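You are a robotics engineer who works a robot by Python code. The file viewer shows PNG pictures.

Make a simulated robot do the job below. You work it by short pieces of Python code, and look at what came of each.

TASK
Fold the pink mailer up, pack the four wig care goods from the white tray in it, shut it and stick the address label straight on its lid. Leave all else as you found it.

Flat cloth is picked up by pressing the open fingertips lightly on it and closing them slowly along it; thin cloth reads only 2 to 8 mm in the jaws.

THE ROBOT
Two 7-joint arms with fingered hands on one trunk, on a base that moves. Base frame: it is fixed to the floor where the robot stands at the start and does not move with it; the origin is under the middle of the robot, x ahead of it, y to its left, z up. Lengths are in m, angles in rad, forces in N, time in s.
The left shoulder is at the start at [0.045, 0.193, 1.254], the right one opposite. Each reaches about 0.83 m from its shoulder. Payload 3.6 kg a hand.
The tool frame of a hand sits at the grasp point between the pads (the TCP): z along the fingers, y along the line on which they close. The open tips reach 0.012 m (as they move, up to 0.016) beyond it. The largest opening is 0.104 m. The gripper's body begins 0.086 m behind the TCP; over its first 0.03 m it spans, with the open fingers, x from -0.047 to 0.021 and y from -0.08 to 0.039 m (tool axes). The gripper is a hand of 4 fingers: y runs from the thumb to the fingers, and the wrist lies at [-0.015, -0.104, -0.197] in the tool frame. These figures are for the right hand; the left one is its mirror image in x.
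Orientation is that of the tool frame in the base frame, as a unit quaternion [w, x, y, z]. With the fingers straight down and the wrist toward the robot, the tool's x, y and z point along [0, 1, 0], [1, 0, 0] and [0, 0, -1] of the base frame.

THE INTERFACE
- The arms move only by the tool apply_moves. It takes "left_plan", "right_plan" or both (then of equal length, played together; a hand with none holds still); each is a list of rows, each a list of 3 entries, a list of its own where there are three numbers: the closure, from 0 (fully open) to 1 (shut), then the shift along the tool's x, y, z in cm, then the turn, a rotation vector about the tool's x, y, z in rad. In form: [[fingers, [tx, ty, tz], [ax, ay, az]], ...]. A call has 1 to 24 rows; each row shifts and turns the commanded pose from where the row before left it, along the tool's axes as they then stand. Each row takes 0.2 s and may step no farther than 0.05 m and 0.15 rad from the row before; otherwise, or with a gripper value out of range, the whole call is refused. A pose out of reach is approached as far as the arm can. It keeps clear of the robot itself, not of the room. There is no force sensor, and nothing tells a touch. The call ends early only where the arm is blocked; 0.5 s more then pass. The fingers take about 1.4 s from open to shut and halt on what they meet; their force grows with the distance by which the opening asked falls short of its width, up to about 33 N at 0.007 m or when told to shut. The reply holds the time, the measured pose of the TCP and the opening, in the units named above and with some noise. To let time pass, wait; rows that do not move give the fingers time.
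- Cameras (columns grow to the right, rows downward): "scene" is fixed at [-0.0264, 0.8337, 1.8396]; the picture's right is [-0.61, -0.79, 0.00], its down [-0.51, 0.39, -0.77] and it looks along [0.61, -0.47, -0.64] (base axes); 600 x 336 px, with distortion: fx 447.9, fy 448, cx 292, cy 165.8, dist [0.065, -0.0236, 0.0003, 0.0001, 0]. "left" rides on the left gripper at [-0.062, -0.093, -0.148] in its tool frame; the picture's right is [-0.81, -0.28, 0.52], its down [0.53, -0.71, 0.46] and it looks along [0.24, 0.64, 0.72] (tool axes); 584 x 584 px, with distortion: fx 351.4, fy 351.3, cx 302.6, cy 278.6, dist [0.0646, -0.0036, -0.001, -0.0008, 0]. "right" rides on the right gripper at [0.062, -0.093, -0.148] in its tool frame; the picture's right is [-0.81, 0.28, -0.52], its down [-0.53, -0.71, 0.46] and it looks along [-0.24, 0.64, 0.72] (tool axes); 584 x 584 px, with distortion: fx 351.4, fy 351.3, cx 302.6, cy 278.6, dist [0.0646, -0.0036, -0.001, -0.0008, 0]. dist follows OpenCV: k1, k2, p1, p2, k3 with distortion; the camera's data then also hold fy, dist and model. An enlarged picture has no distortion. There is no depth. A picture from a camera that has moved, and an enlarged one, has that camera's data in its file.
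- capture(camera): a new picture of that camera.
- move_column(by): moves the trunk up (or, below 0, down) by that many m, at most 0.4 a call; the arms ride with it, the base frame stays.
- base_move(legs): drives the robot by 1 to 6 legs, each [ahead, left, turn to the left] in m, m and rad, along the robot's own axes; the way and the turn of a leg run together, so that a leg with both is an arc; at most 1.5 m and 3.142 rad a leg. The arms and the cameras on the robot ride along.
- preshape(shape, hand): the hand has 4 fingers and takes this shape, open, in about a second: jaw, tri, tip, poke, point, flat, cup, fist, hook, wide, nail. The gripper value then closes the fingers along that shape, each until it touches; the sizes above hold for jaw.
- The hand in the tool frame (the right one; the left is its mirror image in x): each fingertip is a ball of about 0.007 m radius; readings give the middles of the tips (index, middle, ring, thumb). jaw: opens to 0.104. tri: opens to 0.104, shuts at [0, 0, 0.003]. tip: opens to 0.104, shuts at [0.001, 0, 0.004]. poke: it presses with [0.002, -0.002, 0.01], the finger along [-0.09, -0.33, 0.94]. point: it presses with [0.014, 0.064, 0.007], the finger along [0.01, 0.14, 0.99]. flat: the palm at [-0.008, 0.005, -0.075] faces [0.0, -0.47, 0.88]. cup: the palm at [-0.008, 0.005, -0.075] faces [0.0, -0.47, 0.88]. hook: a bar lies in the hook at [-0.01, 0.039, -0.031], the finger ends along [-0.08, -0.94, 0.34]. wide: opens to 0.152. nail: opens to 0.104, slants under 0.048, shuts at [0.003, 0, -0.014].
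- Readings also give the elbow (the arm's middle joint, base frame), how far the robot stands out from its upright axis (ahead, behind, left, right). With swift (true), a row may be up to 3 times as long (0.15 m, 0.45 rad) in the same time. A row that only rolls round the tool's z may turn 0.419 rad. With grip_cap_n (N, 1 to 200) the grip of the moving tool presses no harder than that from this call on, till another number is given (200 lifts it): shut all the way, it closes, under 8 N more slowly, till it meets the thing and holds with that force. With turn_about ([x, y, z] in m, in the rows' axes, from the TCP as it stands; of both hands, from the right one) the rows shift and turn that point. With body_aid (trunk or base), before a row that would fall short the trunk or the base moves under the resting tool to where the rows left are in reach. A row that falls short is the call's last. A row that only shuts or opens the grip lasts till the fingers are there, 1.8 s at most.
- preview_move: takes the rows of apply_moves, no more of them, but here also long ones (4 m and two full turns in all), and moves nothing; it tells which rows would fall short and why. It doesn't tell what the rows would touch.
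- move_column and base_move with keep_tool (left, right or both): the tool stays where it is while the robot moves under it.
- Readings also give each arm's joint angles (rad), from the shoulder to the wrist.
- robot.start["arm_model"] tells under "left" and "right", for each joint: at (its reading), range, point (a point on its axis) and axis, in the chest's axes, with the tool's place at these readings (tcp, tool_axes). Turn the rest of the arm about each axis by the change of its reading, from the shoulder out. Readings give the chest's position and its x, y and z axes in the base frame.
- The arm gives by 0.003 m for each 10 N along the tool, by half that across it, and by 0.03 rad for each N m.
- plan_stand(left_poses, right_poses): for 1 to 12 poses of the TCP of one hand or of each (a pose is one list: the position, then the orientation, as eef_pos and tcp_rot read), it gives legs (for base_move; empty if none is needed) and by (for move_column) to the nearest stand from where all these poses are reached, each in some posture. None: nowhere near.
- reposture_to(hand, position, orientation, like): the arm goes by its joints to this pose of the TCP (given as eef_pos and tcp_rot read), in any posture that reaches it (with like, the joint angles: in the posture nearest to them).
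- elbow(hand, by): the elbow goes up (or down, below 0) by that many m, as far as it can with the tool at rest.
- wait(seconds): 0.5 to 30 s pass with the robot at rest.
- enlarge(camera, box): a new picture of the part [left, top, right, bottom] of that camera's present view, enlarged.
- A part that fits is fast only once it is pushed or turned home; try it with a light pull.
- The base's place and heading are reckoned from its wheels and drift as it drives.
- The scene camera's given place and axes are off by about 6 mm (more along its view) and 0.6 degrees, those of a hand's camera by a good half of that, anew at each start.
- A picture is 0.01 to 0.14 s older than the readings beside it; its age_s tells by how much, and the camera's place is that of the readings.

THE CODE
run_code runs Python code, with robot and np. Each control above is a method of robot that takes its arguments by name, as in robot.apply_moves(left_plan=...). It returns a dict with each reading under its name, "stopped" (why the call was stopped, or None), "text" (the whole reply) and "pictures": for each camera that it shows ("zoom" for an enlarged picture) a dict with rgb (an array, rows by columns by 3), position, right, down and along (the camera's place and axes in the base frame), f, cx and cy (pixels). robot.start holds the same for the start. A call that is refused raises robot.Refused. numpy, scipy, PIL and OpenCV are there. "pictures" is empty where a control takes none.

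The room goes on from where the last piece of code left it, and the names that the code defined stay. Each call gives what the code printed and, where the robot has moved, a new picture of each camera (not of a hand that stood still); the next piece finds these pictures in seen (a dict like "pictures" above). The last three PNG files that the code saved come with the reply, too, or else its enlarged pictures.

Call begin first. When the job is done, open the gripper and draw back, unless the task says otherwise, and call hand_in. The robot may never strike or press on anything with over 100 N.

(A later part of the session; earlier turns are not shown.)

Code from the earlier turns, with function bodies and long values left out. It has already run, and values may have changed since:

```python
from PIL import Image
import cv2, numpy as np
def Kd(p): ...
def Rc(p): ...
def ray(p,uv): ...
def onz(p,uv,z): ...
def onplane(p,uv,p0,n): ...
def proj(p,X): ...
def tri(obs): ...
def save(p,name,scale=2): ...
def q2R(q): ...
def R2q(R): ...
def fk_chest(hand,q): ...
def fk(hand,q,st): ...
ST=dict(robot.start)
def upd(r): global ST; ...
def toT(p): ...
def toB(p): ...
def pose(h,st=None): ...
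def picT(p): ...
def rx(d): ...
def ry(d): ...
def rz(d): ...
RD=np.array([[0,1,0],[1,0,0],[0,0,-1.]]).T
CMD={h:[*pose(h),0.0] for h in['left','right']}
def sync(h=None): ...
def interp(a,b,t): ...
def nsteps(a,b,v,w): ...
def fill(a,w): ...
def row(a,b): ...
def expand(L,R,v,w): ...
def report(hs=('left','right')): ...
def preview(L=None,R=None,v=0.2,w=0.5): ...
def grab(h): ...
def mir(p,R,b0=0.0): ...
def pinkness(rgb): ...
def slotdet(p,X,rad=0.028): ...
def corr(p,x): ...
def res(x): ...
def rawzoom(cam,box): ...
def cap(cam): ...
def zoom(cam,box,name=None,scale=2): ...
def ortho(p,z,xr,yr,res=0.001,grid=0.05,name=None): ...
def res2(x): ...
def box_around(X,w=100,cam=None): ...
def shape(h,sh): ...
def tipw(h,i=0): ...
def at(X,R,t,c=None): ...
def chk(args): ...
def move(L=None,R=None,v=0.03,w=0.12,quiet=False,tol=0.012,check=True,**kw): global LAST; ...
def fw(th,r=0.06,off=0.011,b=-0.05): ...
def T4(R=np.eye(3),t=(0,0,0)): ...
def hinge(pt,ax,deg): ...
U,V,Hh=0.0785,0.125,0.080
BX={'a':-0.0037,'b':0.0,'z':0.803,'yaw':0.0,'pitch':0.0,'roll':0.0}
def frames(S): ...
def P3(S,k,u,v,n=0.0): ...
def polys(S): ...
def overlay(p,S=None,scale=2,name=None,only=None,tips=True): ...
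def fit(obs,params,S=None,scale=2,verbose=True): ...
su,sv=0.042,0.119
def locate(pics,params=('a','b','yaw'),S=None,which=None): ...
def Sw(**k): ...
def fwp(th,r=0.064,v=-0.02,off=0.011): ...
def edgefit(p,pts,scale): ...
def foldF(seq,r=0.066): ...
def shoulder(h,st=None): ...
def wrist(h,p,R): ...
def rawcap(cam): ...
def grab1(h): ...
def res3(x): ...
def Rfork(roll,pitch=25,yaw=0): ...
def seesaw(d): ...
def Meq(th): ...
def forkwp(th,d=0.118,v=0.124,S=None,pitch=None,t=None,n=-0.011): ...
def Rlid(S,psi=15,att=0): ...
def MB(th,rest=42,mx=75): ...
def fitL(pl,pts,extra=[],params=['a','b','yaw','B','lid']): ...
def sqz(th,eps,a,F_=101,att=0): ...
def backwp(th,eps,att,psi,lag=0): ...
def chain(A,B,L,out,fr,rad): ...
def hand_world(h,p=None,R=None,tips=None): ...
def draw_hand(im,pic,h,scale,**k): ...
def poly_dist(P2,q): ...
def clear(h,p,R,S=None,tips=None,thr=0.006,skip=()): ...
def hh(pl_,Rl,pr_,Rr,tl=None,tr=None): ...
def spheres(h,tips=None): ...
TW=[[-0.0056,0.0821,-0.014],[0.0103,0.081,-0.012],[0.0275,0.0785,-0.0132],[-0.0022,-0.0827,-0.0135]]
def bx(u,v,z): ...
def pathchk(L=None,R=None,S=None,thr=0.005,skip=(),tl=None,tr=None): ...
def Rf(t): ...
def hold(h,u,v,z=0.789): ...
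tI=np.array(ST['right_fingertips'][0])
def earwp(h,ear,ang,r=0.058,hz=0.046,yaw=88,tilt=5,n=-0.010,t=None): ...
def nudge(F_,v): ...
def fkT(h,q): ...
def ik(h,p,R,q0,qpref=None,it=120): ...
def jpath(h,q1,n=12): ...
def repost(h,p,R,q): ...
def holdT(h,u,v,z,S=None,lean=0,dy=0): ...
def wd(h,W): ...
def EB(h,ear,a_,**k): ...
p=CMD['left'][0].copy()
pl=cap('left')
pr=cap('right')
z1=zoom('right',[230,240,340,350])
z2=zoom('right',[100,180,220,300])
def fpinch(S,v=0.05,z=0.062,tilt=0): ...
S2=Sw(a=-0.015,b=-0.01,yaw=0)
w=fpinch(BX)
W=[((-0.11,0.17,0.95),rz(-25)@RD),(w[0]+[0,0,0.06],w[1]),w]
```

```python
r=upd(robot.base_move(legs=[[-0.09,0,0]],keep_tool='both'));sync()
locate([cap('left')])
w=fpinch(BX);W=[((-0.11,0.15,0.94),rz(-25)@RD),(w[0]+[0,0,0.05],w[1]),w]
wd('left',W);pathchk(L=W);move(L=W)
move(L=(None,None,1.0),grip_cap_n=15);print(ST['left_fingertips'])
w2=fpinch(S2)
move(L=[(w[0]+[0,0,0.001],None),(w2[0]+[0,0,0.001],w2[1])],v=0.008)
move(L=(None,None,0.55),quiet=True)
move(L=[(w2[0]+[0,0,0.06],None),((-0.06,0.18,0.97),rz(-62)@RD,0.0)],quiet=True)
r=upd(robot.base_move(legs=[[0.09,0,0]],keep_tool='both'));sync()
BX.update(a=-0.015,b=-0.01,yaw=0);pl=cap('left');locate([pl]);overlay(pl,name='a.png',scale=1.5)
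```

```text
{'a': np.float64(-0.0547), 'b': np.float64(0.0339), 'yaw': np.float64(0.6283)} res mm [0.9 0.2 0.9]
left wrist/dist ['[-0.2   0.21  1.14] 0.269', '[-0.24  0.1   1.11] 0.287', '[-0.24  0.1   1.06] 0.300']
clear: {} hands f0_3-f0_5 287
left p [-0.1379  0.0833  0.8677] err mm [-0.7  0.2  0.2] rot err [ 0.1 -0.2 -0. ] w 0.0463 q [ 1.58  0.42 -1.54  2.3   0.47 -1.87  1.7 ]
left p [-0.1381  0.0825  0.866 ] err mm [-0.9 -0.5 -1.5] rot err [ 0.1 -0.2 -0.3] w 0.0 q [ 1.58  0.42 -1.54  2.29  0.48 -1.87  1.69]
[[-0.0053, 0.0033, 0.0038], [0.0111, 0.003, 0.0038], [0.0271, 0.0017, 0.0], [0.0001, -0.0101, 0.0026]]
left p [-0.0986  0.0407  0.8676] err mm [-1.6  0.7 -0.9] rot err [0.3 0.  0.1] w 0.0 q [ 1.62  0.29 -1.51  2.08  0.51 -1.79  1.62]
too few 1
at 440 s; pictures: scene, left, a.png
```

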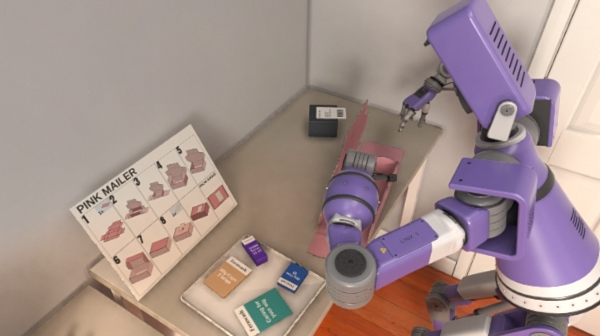

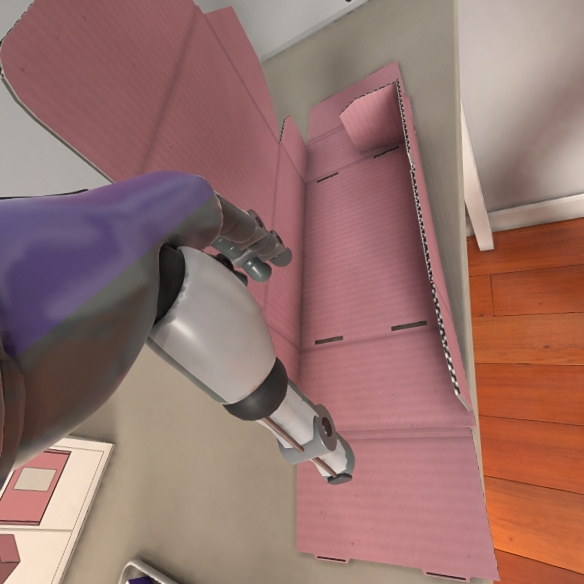

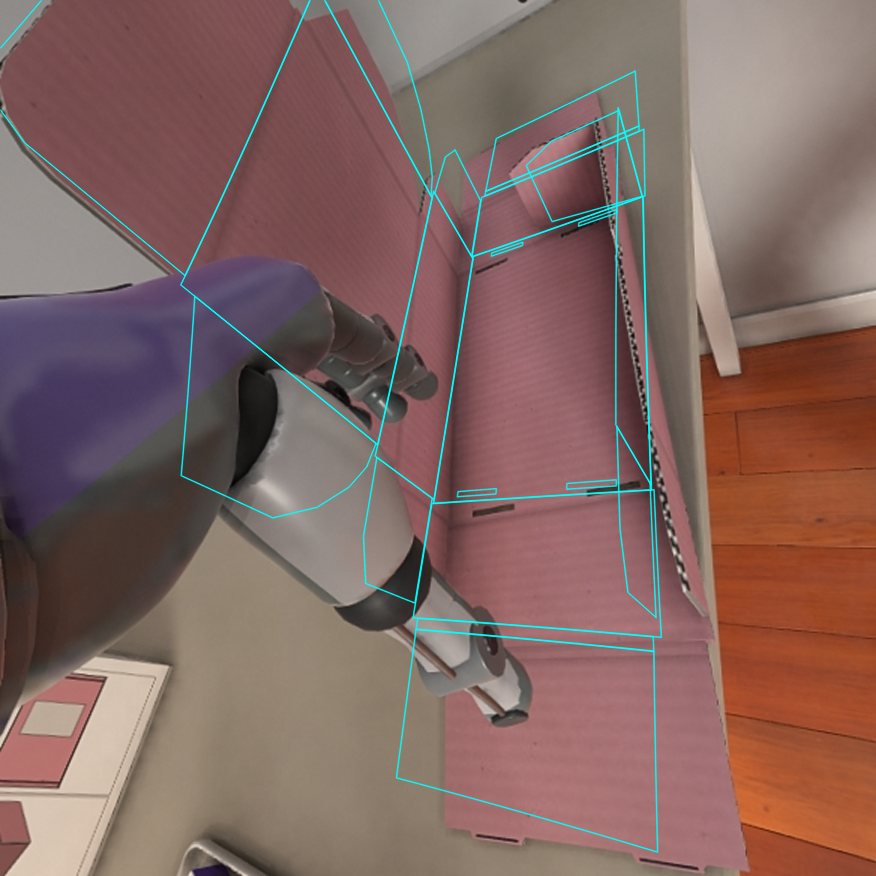

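```python
def search(p,da=0.04,dy=14):
    a0,b0=BX['a'],BX['b'];im=ortho(p,0.8026,(a0-0.16,a0+0.16),(b0-0.2,b0+0.2),res=0.001,grid=0).astype(np.float32)
    g=np.log(im[...,0]+10);pink=((im[...,0]-im[...,1])>0.18*im[...,0]).astype(np.float32);best=(-1,)
    A,B=np.meshgrid(np.arange(-da,da,0.0015),np.arange(-da,da,0.0015),indexing='ij')
    def samp(M,a,b): return M[np.clip(np.round((0.16-a)*1000).astype(int),0,M.shape[0]-1),np.clip(np.round((0.2-b)*1000).astype(int),0,M.shape[1]-1)]
    for yw in np.arange(BX['yaw']-dy,BX['yaw']+dy,0.7):
        c,s_=np.cos(np.radians(yw)),np.sin(np.radians(yw));sc=0
        for s1 in(1,-1):
            for s2 in(1,-1):
                vals=[]
                for du in(-0.011,0,0.011):
                    f=lambda M,dv:samp(M,A+c*(s1*su+du)-s_*(s2*sv+dv),B+s_*(s1*su+du)+c*(s2*sv+dv))
                    vals.append(np.clip(np.minimum(f(g,0.006),f(g,-0.006))-f(g,0),0,0.5)*f(pink,0.006)*f(pink,-0.006))
                sc=sc+np.min(vals,0)
        i=np.unravel_index(sc.argmax(),sc.shape)
        if sc[i]>best[0]: best=(sc[i],a0+A[i],b0+B[i],yw)
    print('search',np.round(best,3));BX.update(a=best[1],b=best[2],yaw=best[3])
search(pl);locate([pl]);BX.update(F=92)
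overlay(pl,name='a.png',scale=1.5)
for u_ in(0.03,0.036):
    for B_ in(84,87): print(u_,B_,clear('left',*holdT('left',u_,0.04,0.8095,lean=-3)[:2],Sw(B=B_,lid=0,eBR=139),TW,thr=0.012,skip=['base','oL']))
```

```text
search [ 1.914 -0.017 -0.002  7.   ]
{'a': np.float64(-0.0178), 'b': np.float64(0.0005), 'yaw': np.float64(5.7551)} res mm [0.3 6.8 9. ]
0.03 84 ['B/f2_5 9', 'B/f2_7 9', 'lid/f2_0 11', 'dL/wrist 11', 'table/t_8 1']
0.03 87 ['B/f2_0 6', 'B/f2_3 7', 'lid/f2_0 7', 'lid/palm 8', 'dL/wrist 1', 'dL/flange 12', 'table/t_8 1']
0.036 84 ['B/f2_5 3', 'B/f2_7 3', 'lid/f2_0 5', 'lid/palm 6', 'dL/wrist 5', 'table/t_8 1']
0.036 87 ['B/f2_0 0', 'B/f2_3 1', 'lid/f2_0 2', 'lid/palm 2', 'dL/wrist -5', 'dL/flange 6', 'table/t_8 1']
at 440 s; pictures: a.png
```

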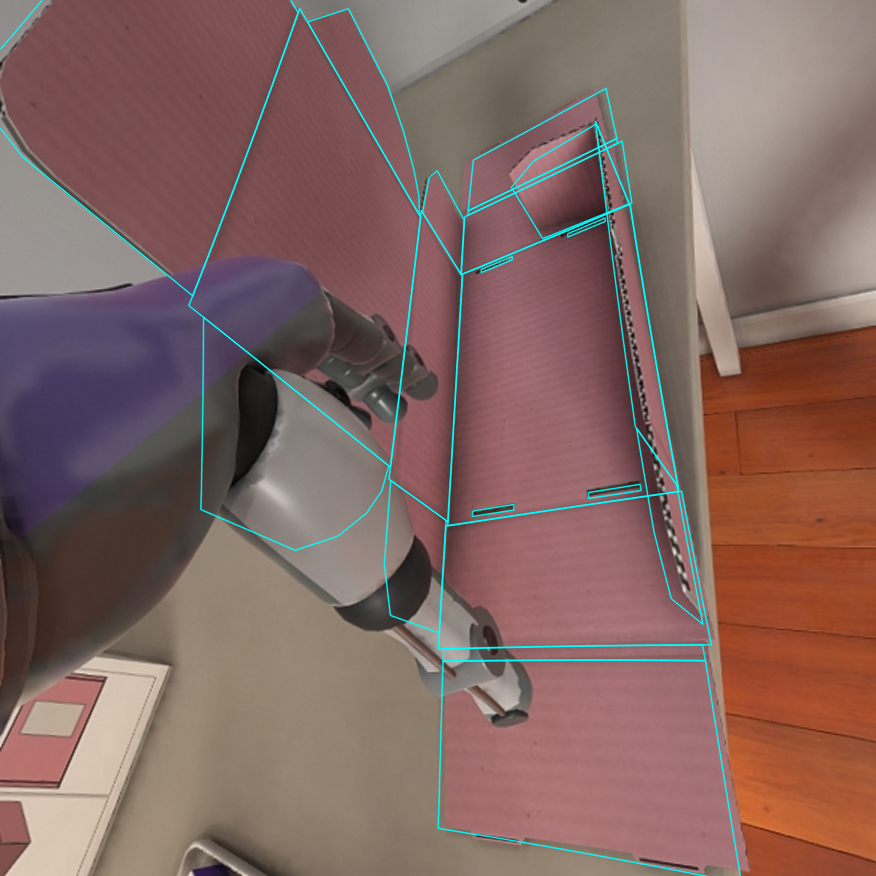

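```python
from scipy.ndimage import map_coordinates,gaussian_filter
from scipy.optimize import minimize
def loc(pics,da=0.03,dy=10,params=3):
    pics=pics if isinstance(pics,list) else [pics];a0,b0=BX['a'],BX['b'];G=[]
    for p in pics:
        im=ortho(p,0.8026,(a0-0.16,a0+0.16),(b0-0.2,b0+0.2),res=0.001,grid=0).astype(np.float32)
        G.append((gaussian_filter(np.log(im[...,0]+10),0.7),gaussian_filter(((im[...,0]-im[...,1])>0.18*im[...,0]).astype(np.float32),0.7)))
    def score(A,B,yw,det=False):
        c,s_=np.cos(np.radians(yw)),np.sin(np.radians(yw));out=[]
        for g,pk in G:
            for s1 in(1,-1):
                for s2 in(1,-1):
                    def f(M,du,dv): return map_coordinates(M,[(0.16-(A+c*(s1*su+du)-s_*(s2*sv+dv)))*1000,(0.2-(B+s_*(s1*su+du)+c*(s2*sv+dv)))*1000],order=1,mode='nearest')
                    v=[np.clip(np.minimum(f(g,du,0.0055),f(g,du,-0.0055))-(f(g,du,0.001)+f(g,du,-0.001))/2,0,0.9)*f(pk,du,0.0055)*f(pk,du,-0.0055) for du in(-0.0145,-0.007,0,0.007,0.0145)]
                    out.append(np.min(v,0)*0.5+np.mean(v,0)*0.5*(np.min(v,0)>0.03))
        return out if det else sum(out)
    best=(-1,);A,B=[x.ravel() for x in np.meshgrid(np.arange(-da,da,0.0015),np.arange(-da,da,0.0015))]
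    for yw in np.arange(BX['yaw']-dy,BX['yaw']+dy+0.01,0.8):
        sc=score(A,B,yw);i=sc.argmax()
        if sc[i]>best[0]: best=(sc[i],A[i],B[i],yw)
    A,B=[x.ravel() for x in np.meshgrid(best[1]+np.arange(-0.003,0.003,0.0004),best[2]+np.arange(-0.003,0.003,0.0004))]
    for yw in best[3]+np.arange(-1,1.01,0.2):
        sc=score(A,B,yw);i=sc.argmax()
        if sc[i]>best[0]: best=(sc[i],A[i],B[i],yw)
    det=np.round(np.ravel(score(np.array([best[1]]),np.array([best[2]]),best[3],True)),2)
    if (det>0.08).sum()>=2: BX.update(a=a0+best[1],b=b0+best[2],yaw=best[3])
    else: print('NOT UPDATED')
    print('loc a %.4f b %.4f yaw %.1f'%(a0+best[1],b0+best[2],best[3]),det)
loc(pl)
shape('left','wide')
W=[holdT('left',-0.035,0.12,0.95,lean=-1),holdT('left',-0.035,0.04,0.915,lean=-1),holdT('left',-0.02,0.04,0.815,lean=-1)]
pathchk(L=W);move(L=W,quiet=True)
move(L=holdT('left',-0.02,0.04,0.8065,lean=-1),v=0.008,quiet=True)
move(L=holdT('left',0.041,0.04,0.8065,lean=-1),v=0.008)
move(L=holdT('left',0.041,0.04,0.8015,lean=-1),v=0.008)
pl=cap('left');pr=cap('right');BX.update(B=85,lid=0);loc([pl,pr],da=0.02,dy=5)
overlay(pl,name='a.png',scale=1.5);overlay(pr,name='b.png',scale=1.5)
```

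```text
loc a -0.0142 b -0.0004 yaw 7.2 [0.56 0.45 0.61 0.3 ]
clear: {'l:base': (4.0, 'f1_7', '15/15'), 'l:oL': (5.0, 't_8', '15/15')} hands f0_7-f0_5 170
left p [0.0251 0.0431 0.7963] err mm [-0.6 -1.8  3.2] rot err [-0.3 -0.2 -0.3] w 0.1515 q [ 1.59  0.5  -1.52  1.67  1.33 -0.8  -0.33]
left p [0.0255 0.044  0.7934] err mm [-0.2 -0.9  5.3] rot err [-0.4 -0.4 -0.4] w 0.1521 q [ 1.59  0.5  -1.52  1.66  1.33 -0.8  -0.34]
loc a -0.0048 b 0.0019 yaw 4.4 [0.   0.   0.   0.39 0.   0.43 0.   0.  ]
at 449 s; pictures: scene, left, a.png, b.png
```

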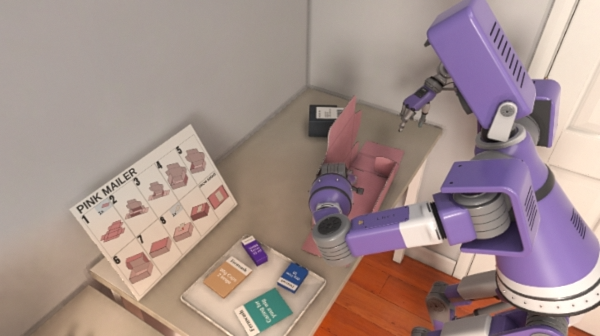

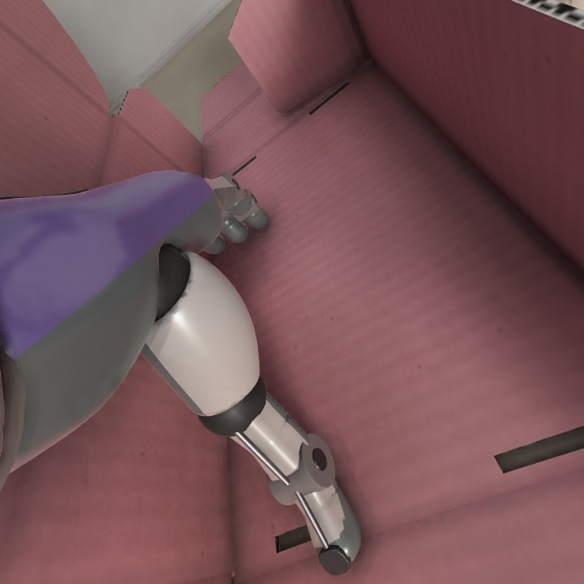

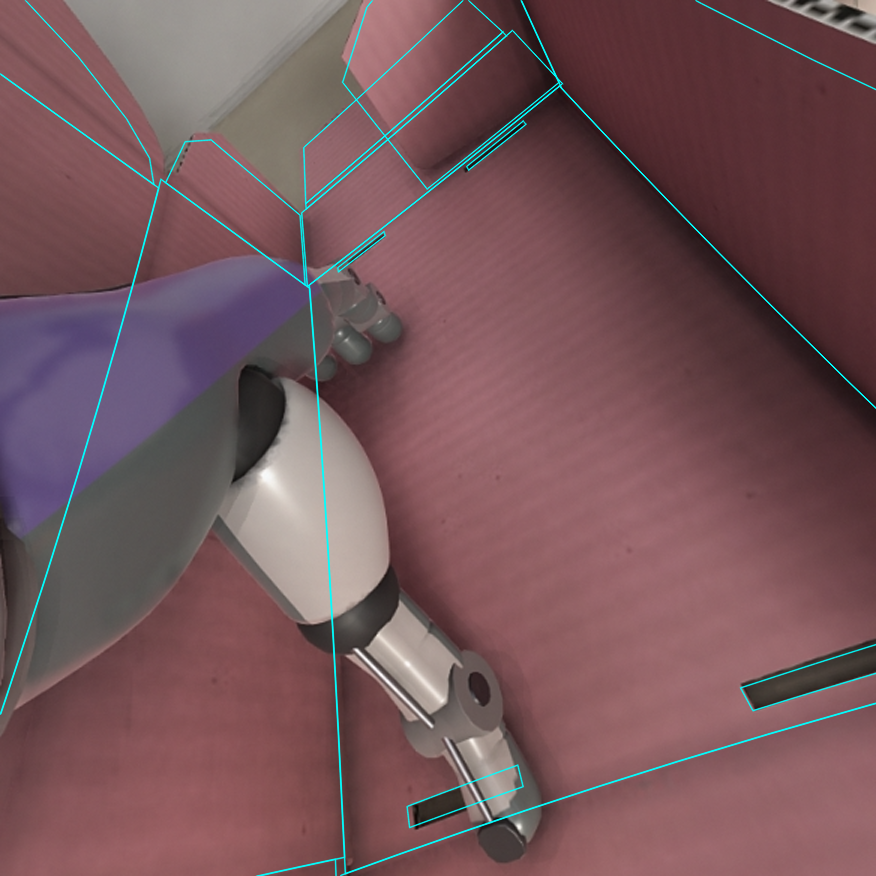

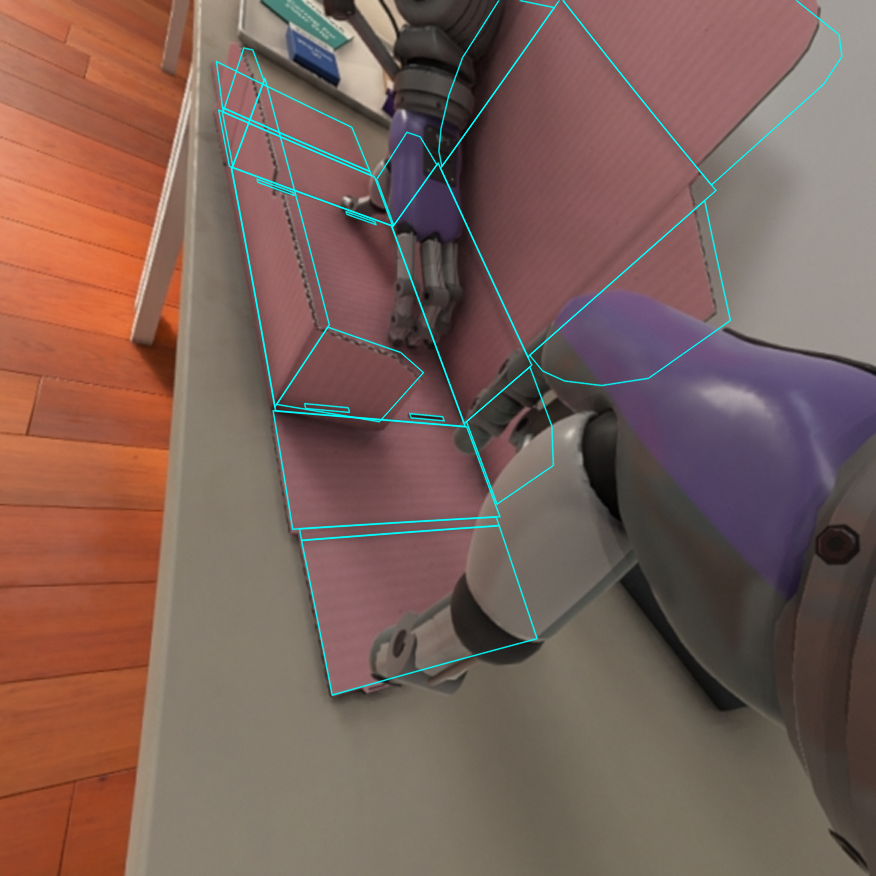

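```python
print(BX)
print(pose('left'),pose('right'))
print(tI)
```

```text
{'a': np.float64(-0.00481506219383576), 'b': np.float64(0.001862880404705799), 'z': 0.8026, 'yaw': np.float64(4.355126491998973), 'pitch': 0, 'roll': 0, 'F': 92, 'B': 85, 'lid': 0, 'tuck': 0.0, 'eFL': 0.0, 'eBL': 0.0, 'oL': 0.0, 'sL': 0.0, 'iL': 0.0, 'dL': 0, 'eFR': 86, 'eBR': 0, 'oR': 0.0, 'sR': 0.0, 'iR': 0.0, 'dR': 0.0}
(array([0.0255, 0.044 , 0.7934]), array([[ 0.9901,  0.1383,  0.0249],
       [ 0.1386, -0.9903, -0.0109],
       [ 0.0232,  0.0142, -0.9996]])) (array([-0.0649, -0.2681,  0.9356]), array([[-0.8674,  0.4928,  0.0698],
       [ 0.4977,  0.8585,  0.1236],
       [ 0.001 ,  0.1419, -0.9899]]))
[0.0003 0.0422 0.0037]
at 449 s; pictures: none, as the robot has not moved
```

```python
ps=cap('scene');pl=cap('left');pr=cap('right')
z=zoom('scene',[150,60,450,300]);overlay(z,scale=1.5,name='s.png');overlay(pl,scale=1.5,name='l.png');overlay(pr,scale=1.5,name='r.png')
print(z['rgb'].shape)
```

```text
(332, 600, 3)
at 449 s; pictures: s.png, l.png, r.png
```

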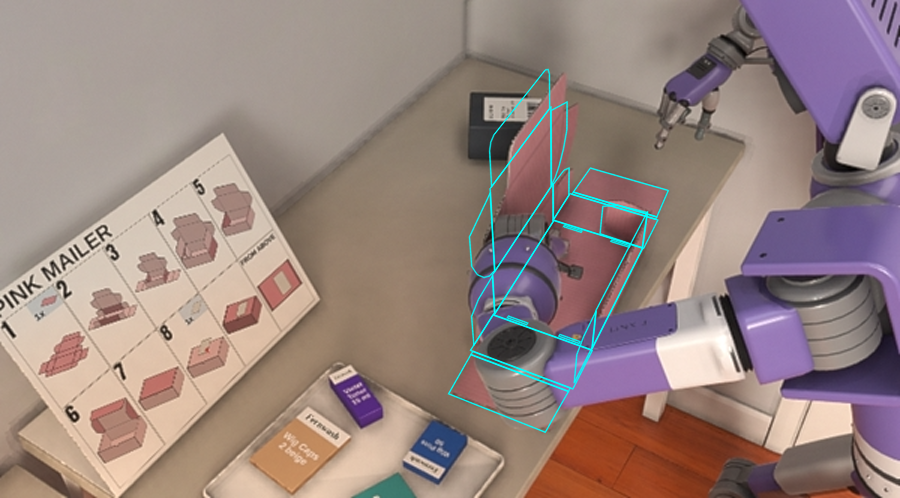

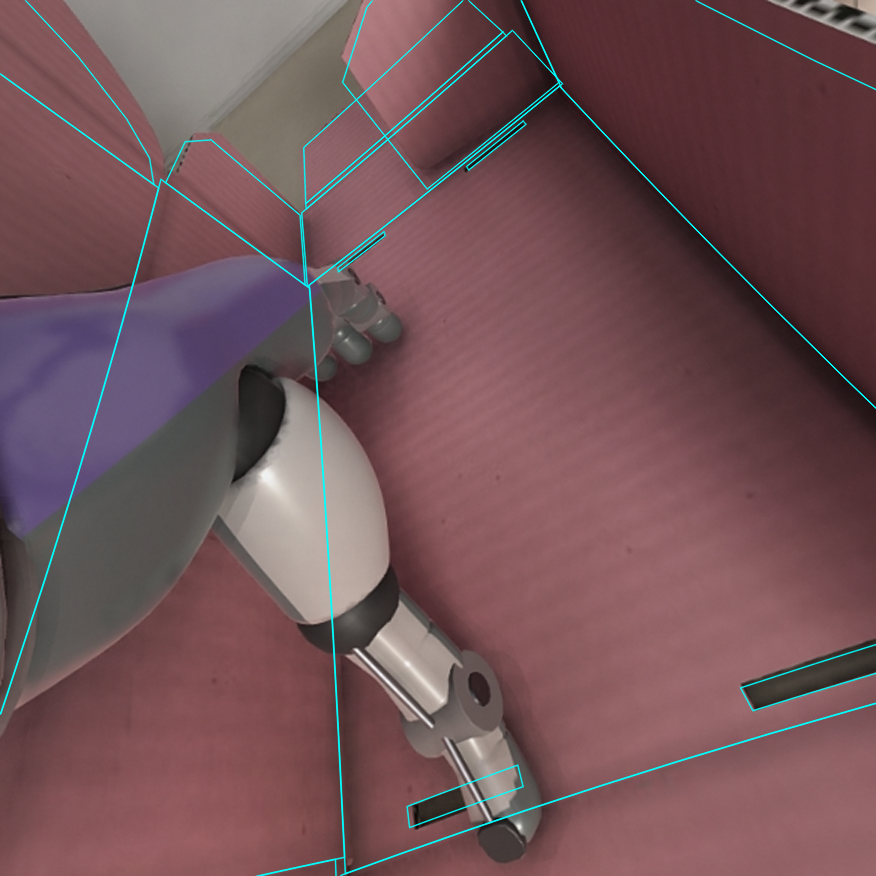

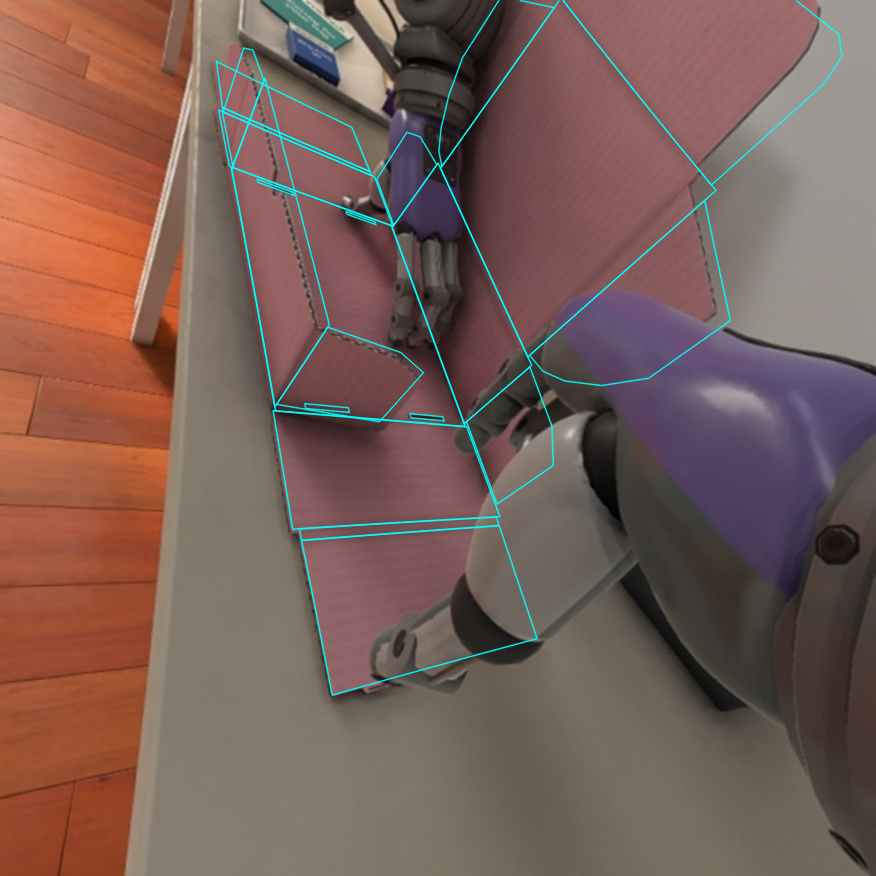

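```python
for B in (84,86,88,90,92):
    print(B,clear('left',*pose('left'),Sw(B=B),ST['left_fingertips'],thr=0.01,skip=('base',)))
print(ST['left_fingertips'],ST['right_fingertips'])
print(np.linalg.inv(frames(BX)['base'])@np.r_[pose('left')[0],1])
w=earwp('right','eBR',-14,tilt=8,yaw=80,hz=0.054);print(w[0])
W=[(w[0]+[-0.04,-0.045,0],w[1]),(w[0]+[0,-0.045,0],w[1]),w]
pathchk(R=W,S=Sw(B=87),tl=ST['left_fingertips'],tr=ST['right_fingertips'])
for a_ in (0,22,45,68,90,107,124,139):
    w2=EB('right','eBR',a_);print(a_,w2[0],clear('right',w2[0],w2[1],Sw(B=87,eBR=a_),ST['right_fingertips']),hh(*pose('left'),w2[0],w2[1],ST['left_fingertips'],ST['right_fingertips']))
```

```text
84 ['B/f2_5 5', 'B/f2_7 5', 'oL/t_8 -2', 'oL/t_7 9', 'table/t_8 1']
86 ['B/f2_5 4', 'B/f2_3 4', 'lid/palm 7', 'lid/f2_0 8', 'oL/t_8 -2', 'oL/t_7 9', 'dL/wrist 4', 'table/t_8 1']
88 ['B/f2_3 3', 'B/f2_5 3', 'lid/palm 4', 'lid/f2_0 5', 'oL/t_8 -2', 'oL/t_7 9', 'dL/wrist -2', 'dL/flange 9', 'table/t_8 1']
90 ['B/f2_0 1', 'B/f2_3 1', 'lid/palm 2', 'lid/palm 3', 'oL/t_8 -2', 'oL/t_7 9', 'dL/wrist -9', 'dL/flange 4', 'table/t_8 1']
92 ['B/f2_0 -2', 'B/palm -1', 'lid/wrist -2', 'lid/palm -1', 'oL/t_8 -2', 'oL/t_7 9', 'dL/wrist -15', 'dL/flange -1', 'table/t_8 1']
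[[-0.0051, 0.0824, -0.015], [0.0098, 0.0829, -0.0145], [0.0286, 0.0829, -0.0162], [-0.0009, -0.0839, -0.0166]] [[0.0007, 0.0435, 0.0035], [-0.0093, -0.0046, -0.0467], [-0.0251, -0.007, -0.0554], [0.0008, -0.0451, 0.0033]]
[ 0.0334  0.0397 -0.0092  1.    ]
[ 0.1112 -0.2075  0.8521]
clear: {} hands f2_5-f0_7 133
0 [ 0.0966 -0.2145  0.8533] ['eBR/f0_5 -2', 'eBR/f0_6 0'] f2_7-f0_7 134
22 [ 0.0657 -0.2139  0.8553] ['eBR/f0_5 -2', 'eBR/f0_6 -0'] f1_5-f0_7 129
45 [ 0.0354 -0.2024  0.8573] ['eBR/f0_5 -2', 'eBR/f0_6 -1'] f1_5-f0_7 118
68 [ 0.0176 -0.186   0.8587] ['eBR/f0_6 -2', 'eBR/f0_5 -1'] f1_5-f0_7 102
90 [ 0.0079 -0.1649  0.8594] ['eBR/f0_6 -3', 'eBR/f0_7 -1'] f1_5-f0_7 83
107 [ 0.0062 -0.147   0.8594] ['eBR/f0_6 -4', 'eBR/f0_7 -2'] f1_5-f0_7 67
124 [ 0.0099 -0.1294  0.859 ] ['eBR/f0_6 -4', 'eBR/f0_7 -2'] f1_5-f0_7 50
139 [ 0.0172 -0.1153  0.8583] ['eBR/f0_6 -3', 'eBR/f0_7 -3'] f1_5-f0_7 37
at 449 s; pictures: none, as the robot has not moved
```

```python
h1=holdT('left',0.0335,0.036,0.812,lean=-1);h2=holdT('left',0.0405,0.036,0.812,lean=-1);h3=holdT('left',0.0405,0.036,0.8015,lean=-1)
move(L=[h1,h2,h3],v=0.01)
for B in (84,86,88):
    print(B,clear('left',*pose('left'),Sw(B=B),ST['left_fingertips'],thr=0.006,skip=('base',)))
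move(R=W,v=0.03)
pl=cap('left');pr=cap('right');loc([pl,pr],da=0.012,dy=3)
overlay(pl,scale=1.5,name='l.png');overlay(pr,scale=1.5,name='r.png')
```

```text
left p [0.0375 0.0398 0.7943] err mm [ 0.4 -1.3  6.2] rot err [-0.6 -0.5  0. ] w 0.1521 q [ 1.6   0.46 -1.52  1.58  1.42 -0.8  -0.46]
84 ['B/f2_0 -2', 'B/f2_3 -2', 'lid/palm -1', 'lid/f2_0 0', 'oL/t_8 1', 'dL/wrist -5', 'dL/flange 5', 'table/t_8 2']
86 ['B/f2_0 -5', 'B/f2_3 -4', 'lid/palm -4', 'lid/palm -2', 'oL/t_8 1', 'dL/wrist -11', 'dL/flange 0', 'table/t_8 2']
88 ['B/f2_0 -7', 'B/palm -6', 'lid/wrist -7', 'lid/palm -7', 'oL/t_8 1', 'dL/wrist -18', 'dL/flange -5', 'table/t_8 2']
right p [ 0.1099 -0.2063  0.8508] err mm [-1.3  1.2 -1.3] rot err [-0.2 -0.1 -0.2] w 0.0769 q [ 1.27  0.68 -0.38  1.03  1.53 -1.66 -1.46]
NOT UPDATED
loc a 0.0010 b 0.0021 yaw 2.8 [0.  0.  0.  0.4 0.  0.  0.  0. ]
at 453 s; pictures: scene, right, left, l.png, r.png
```

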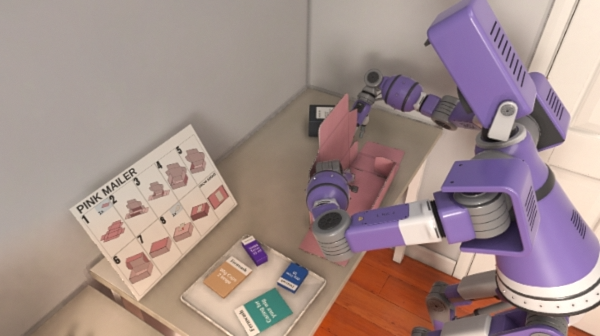

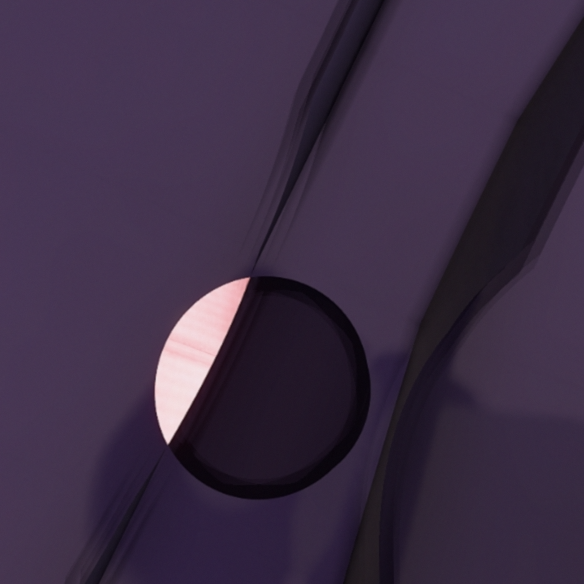

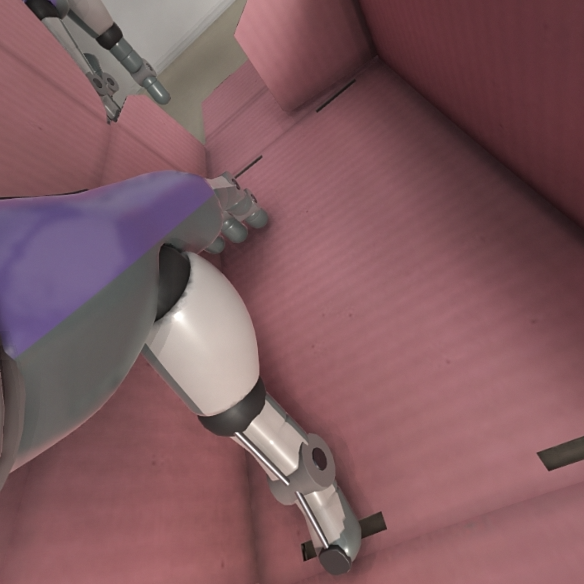

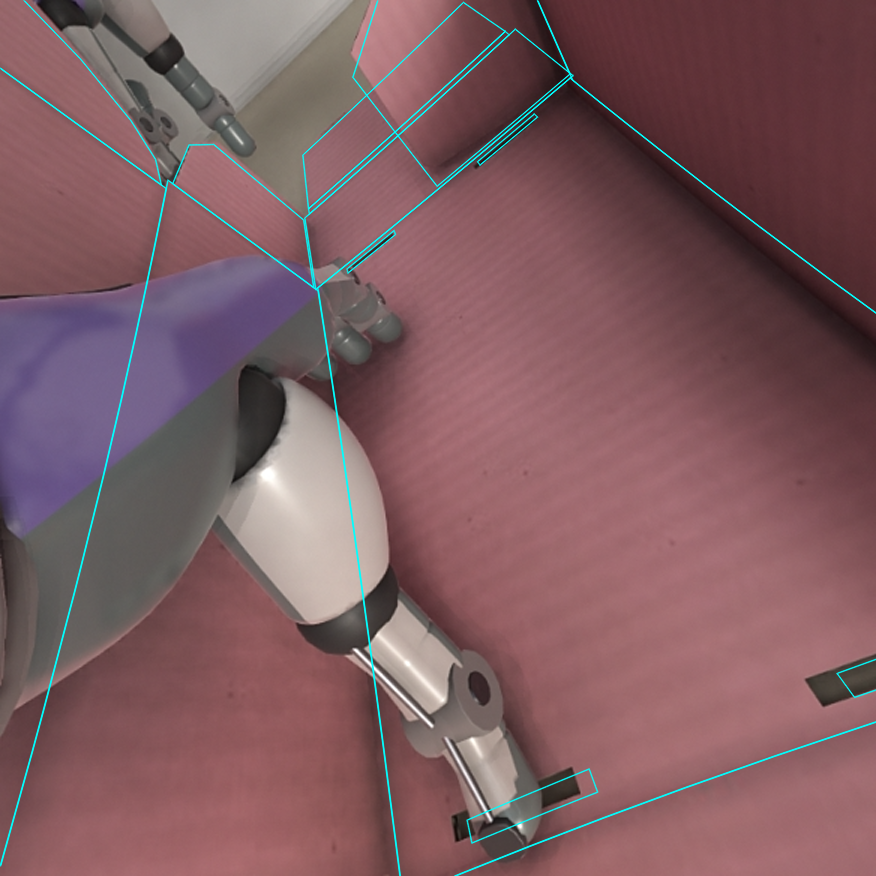

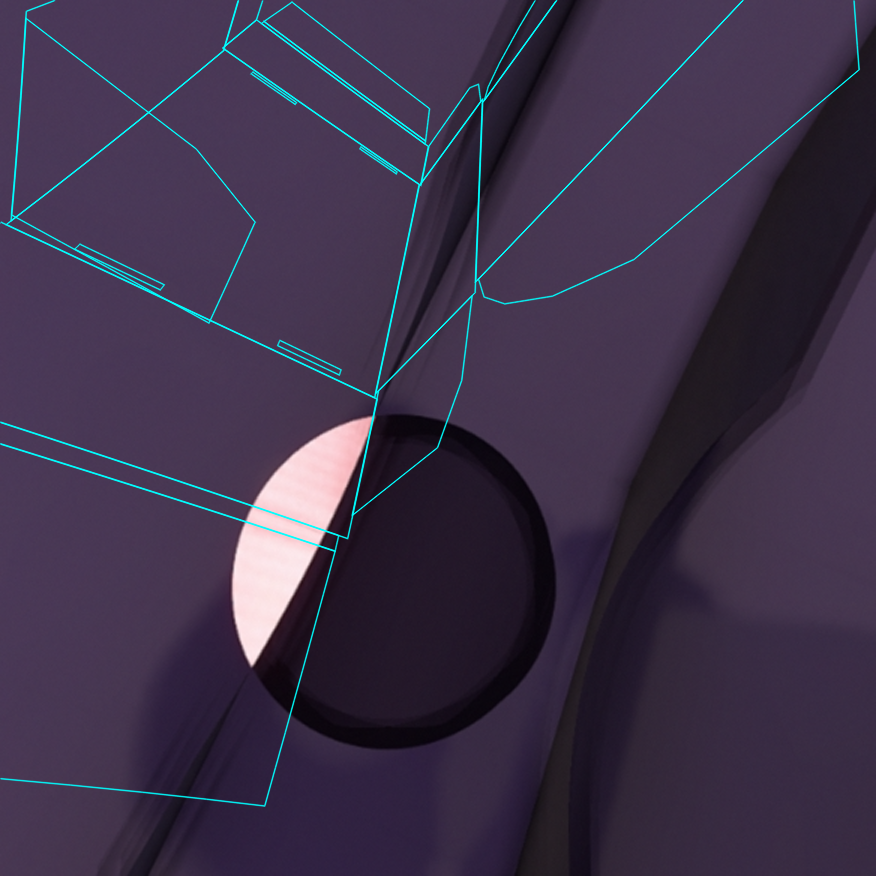

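```python
fitL(pl,{'sLB':(343.5,537),'sRB':(248,167.5),'sRF':(336.5,95),'BR':(107,121)},params=['a','b','yaw','B'])
for B in (82,84,86,88):
    print(B,clear('left',*pose('left'),Sw(B=B),ST['left_fingertips'],thr=0.006,skip=('base',)))
move(R=[EB('right','eBR',a_) for a_ in (0,22,45)],v=0.03)
pl=cap('left');overlay(pl,Sw(eBR=45),scale=1.5,name='l.png')
```

```text
{'a': np.float64(-0.0029), 'b': np.float64(0.0016), 'yaw': np.float64(3.7316), 'B': np.float64(84.8052)} res mm [0.2 1.7 1.2 2.7]
82 ['B/f2_7 -0', 'B/f2_5 -0', 'lid/palm 4', 'lid/f2_0 4', 'oL/t_8 1', 'dL/wrist 5', 'table/t_8 2']
84 ['B/f2_5 -1', 'B/f2_3 -1', 'lid/palm 1', 'lid/f2_0 2', 'oL/t_8 1', 'dL/wrist -2', 'table/t_8 2']
86 ['B/f2_0 -3', 'B/f2_3 -3', 'lid/palm -2', 'lid/f2_0 -0', 'oL/t_8 1', 'dL/wrist -8', 'dL/flange 3', 'table/t_8 2']
88 ['B/f2_0 -5', 'B/f2_3 -4', 'lid/palm -4', 'lid/wrist -4', 'oL/t_8 1', 'dL/wrist -15', 'dL/flange -2', 'table/t_8 2']
right p [ 0.0353 -0.2029  0.8579] err mm [0.  0.1 0.5] rot err [-0.   0.1 -0.4] w 0.0753 q [ 0.7   0.91 -0.08  1.73  1.53 -1.29 -0.87]
at 454 s; pictures: scene, right, l.png
```

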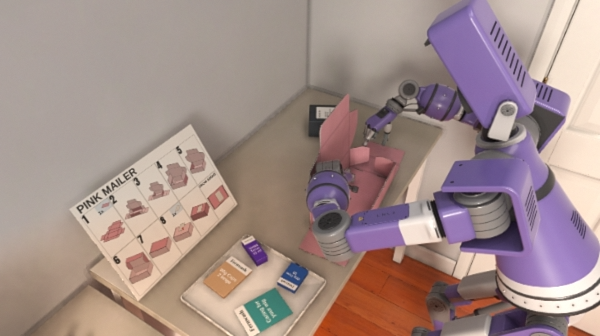

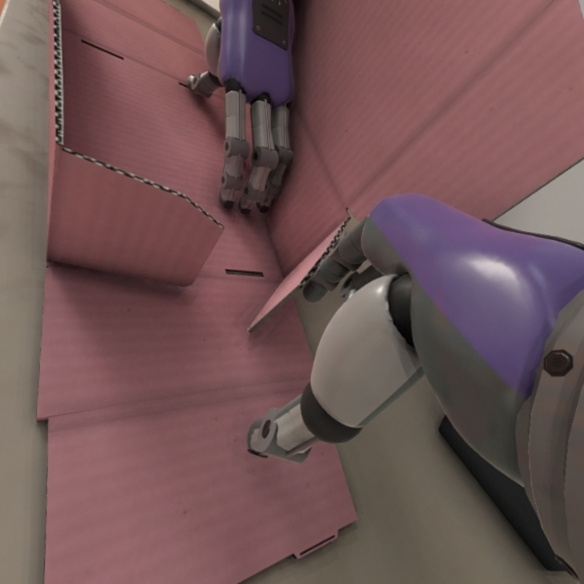

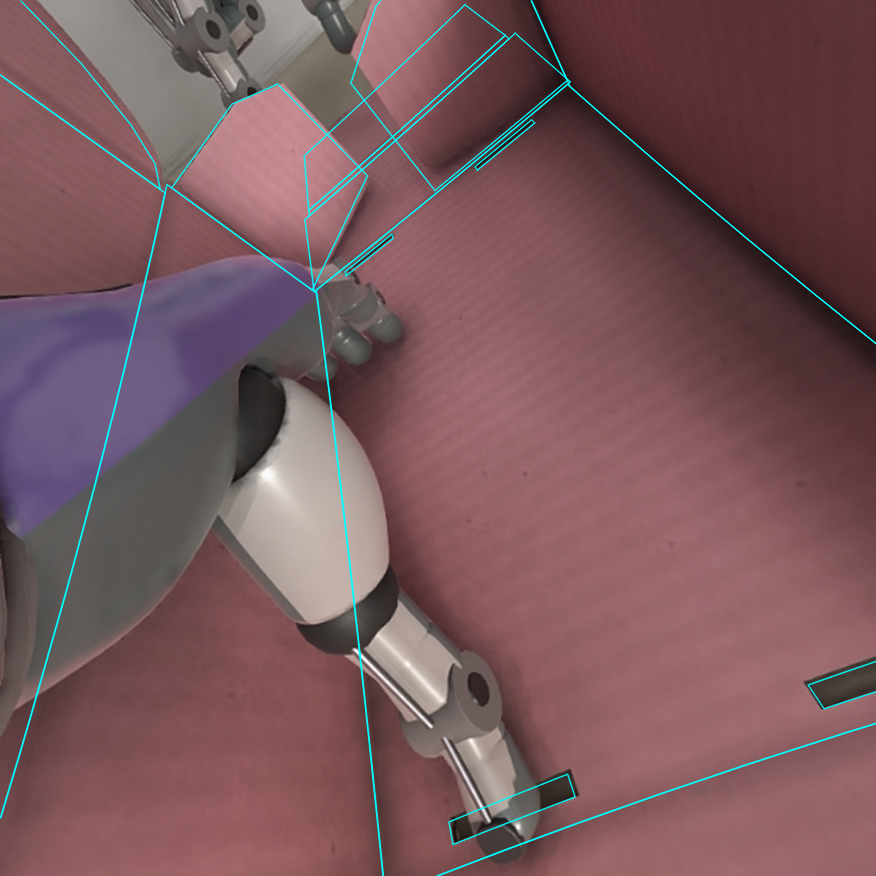

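```python
move(R=[EB('right','eBR',a_) for a_ in (68,90,107,124,139)],v=0.03)
pl=cap('left');overlay(pl,Sw(eBR=139),scale=1.5,name='l.png')
move(R=[EB('right','eBR',a_) for a_ in (120,100,80,65)],v=0.03)
pl=cap('left');overlay(pl,Sw(eBR=88),scale=1.5,name='l2.png')
```

```text
right p [ 0.017  -0.1169  0.8577] err mm [-1.  -1.1 -0.7] rot err [ 0.   0.2 -0.1] w 0.074 q [ 0.7   0.85 -0.2   1.96  1.36 -1.22 -0.61]
right p [ 0.0196 -0.1876  0.8575] err mm [-0.   1.4 -1.2] rot err [ 0.2  0.3 -0.1] w 0.0756 q [ 0.63  0.94 -0.08  1.82  1.54 -1.24 -0.82]
at 457 s; pictures: scene, right, l.png, l2.png
```

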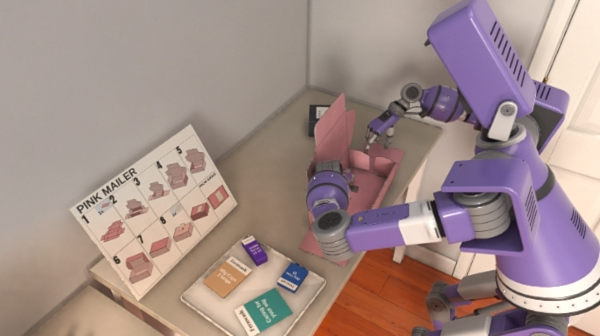

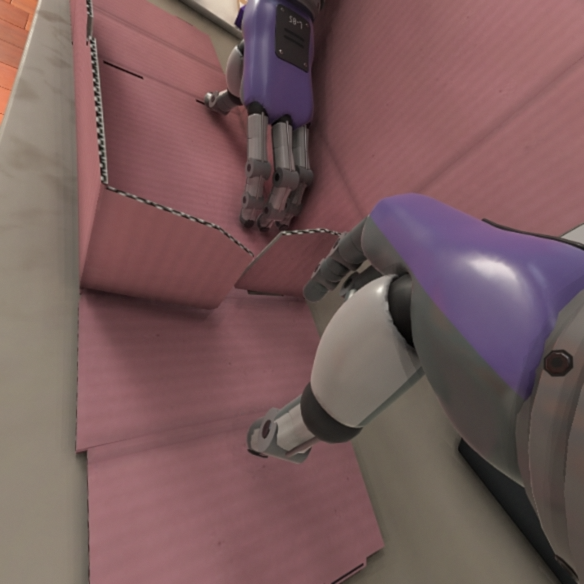

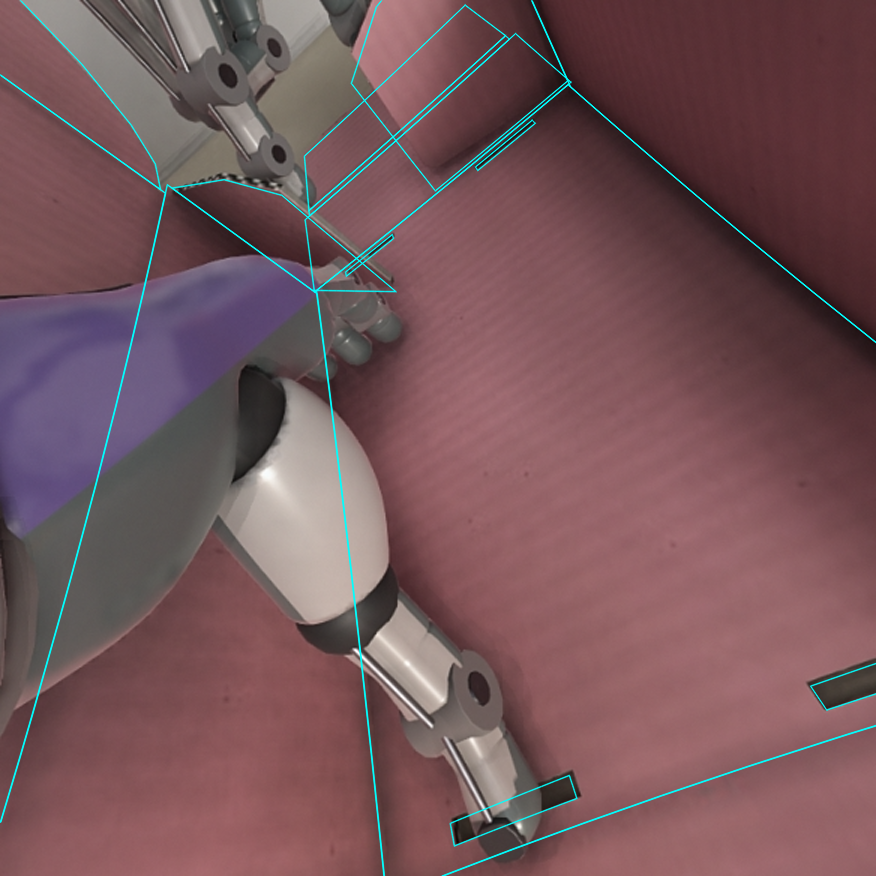

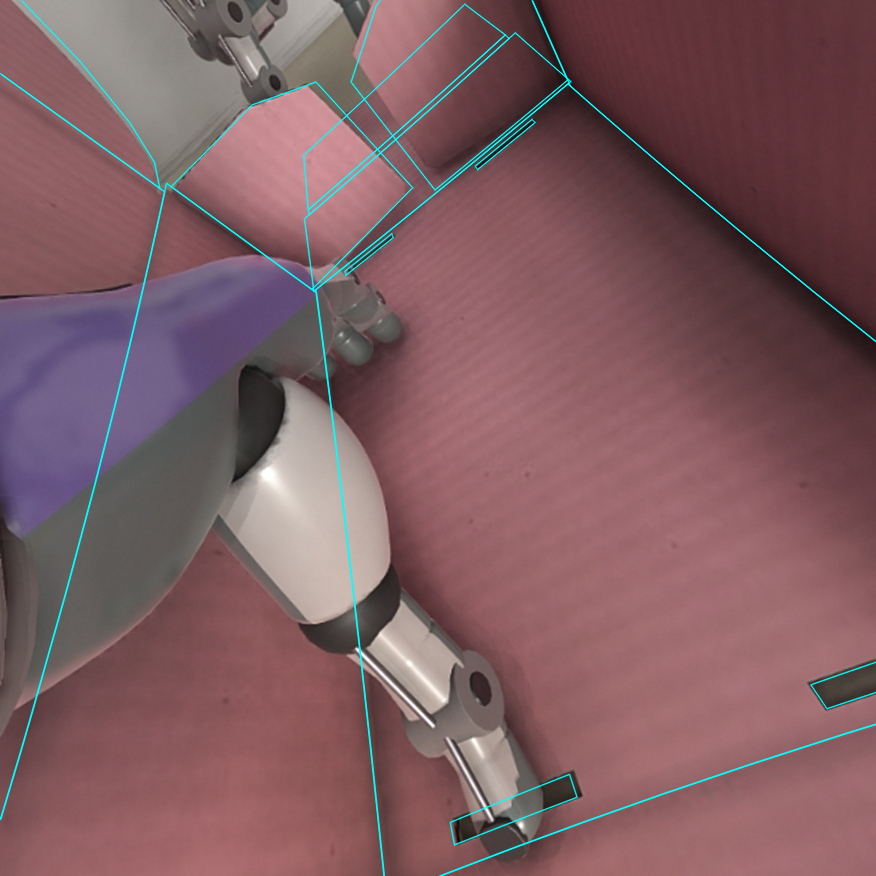

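```python
BX.update(eBR=85,eFR=86,F=89,B=85)
p,R=pose('right')
WR=[(p+[-0.005,-0.02,0.0],R),(p+[-0.03,-0.04,0.10],R)]
hl1=holdT('left',0.0405,0.036,0.812,lean=-1);hl2=holdT('left',0.01,0.03,0.816,lean=0);hl3=holdT('left',-0.01,0.05,0.93,lean=0);hl4=holdT('left',-0.02,0.22,0.95,lean=0,dy=20)
pathchk(L=[hl1,hl2,hl3,hl4],R=WR,tl=ST['left_fingertips'],tr=ST['right_fingertips'],skip=('base',))
move(R=WR);move(L=[hl1,hl2],v=0.012);move(L=[hl3,hl4])
shape('left','tip');shape('right','wide')
move(L=(None,None,0.3),R=(None,None,0.12))
print(ST['left_fingertips'],ST['right_fingertips'])
pl=cap('left');pr=cap('right');loc([pl,pr],da=0.012,dy=3)
overlay(pl,scale=1.5,name='l.png');overlay(pr,scale=1.5,name='r.png')
```

```text
clear: {'l:B': (-4.0, 'f2_0', '1/22'), 'l:lid': (-3.0, 'f2_0', '1/22'), 'l:oL': (4.0, 't_8', '1/22'), 'l:dL': (-9.0, 'wrist', '1/22'), 'l:table': (5.0, 'f1_7', '1/22')} hands f1_5-f0_7 104
right p [-0.0101 -0.2283  0.9572] err mm [ 0.3 -0.8 -0.3] rot err [-0.2 -0.1 -0. ] w 0.0756 q [ 0.55  1.13  0.19  1.92  1.76 -1.36 -0.74]
left p [0.0105 0.0322 0.8032] err mm [ 1.4 -0.3  0.7] rot err [ 0.  -0.3 -0. ] w 0.1519 q [ 1.6   0.48 -1.52  1.69  1.35 -0.83 -0.34]
left p [-0.0333  0.2218  0.9351] err mm [ 0.2  0.3 -1.4] rot err [ 0.1 -0.2 -0. ] w 0.1517 q [ 1.76  1.2  -1.37  2.27  1.49 -0.92 -0.09]
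left p [-0.0332  0.2217  0.9352] err mm [ 0.3  0.3 -1.3] rot err [ 0.1 -0.2 -0. ] w 0.0714 q [ 1.76  1.2  -1.37  2.27  1.49 -0.93 -0.09]
right p [-0.0111 -0.2268  0.9576] err mm [-0.7  0.8  0.1] rot err [0. 0. 0.] w 0.1336 q [ 0.55  1.13  0.2   1.92  1.76 -1.36 -0.74]
[[-0.0003, 0.0438, 0.0044], [0.0089, -0.0041, -0.0466], [0.0251, -0.0076, -0.0559], [0.0001, -0.0436, 0.0028]] [[0.0059, 0.0735, -0.0064], [-0.0115, 0.0743, -0.006], [-0.0265, 0.0742, -0.009], [-0.0001, -0.0744, -0.0075]]
loc a -0.0016 b 0.0022 yaw 3.9 [0.43 0.   0.47 0.31 0.34 0.   0.45 0.  ]
at 467 s; pictures: scene, right, left, l.png, r.png
```

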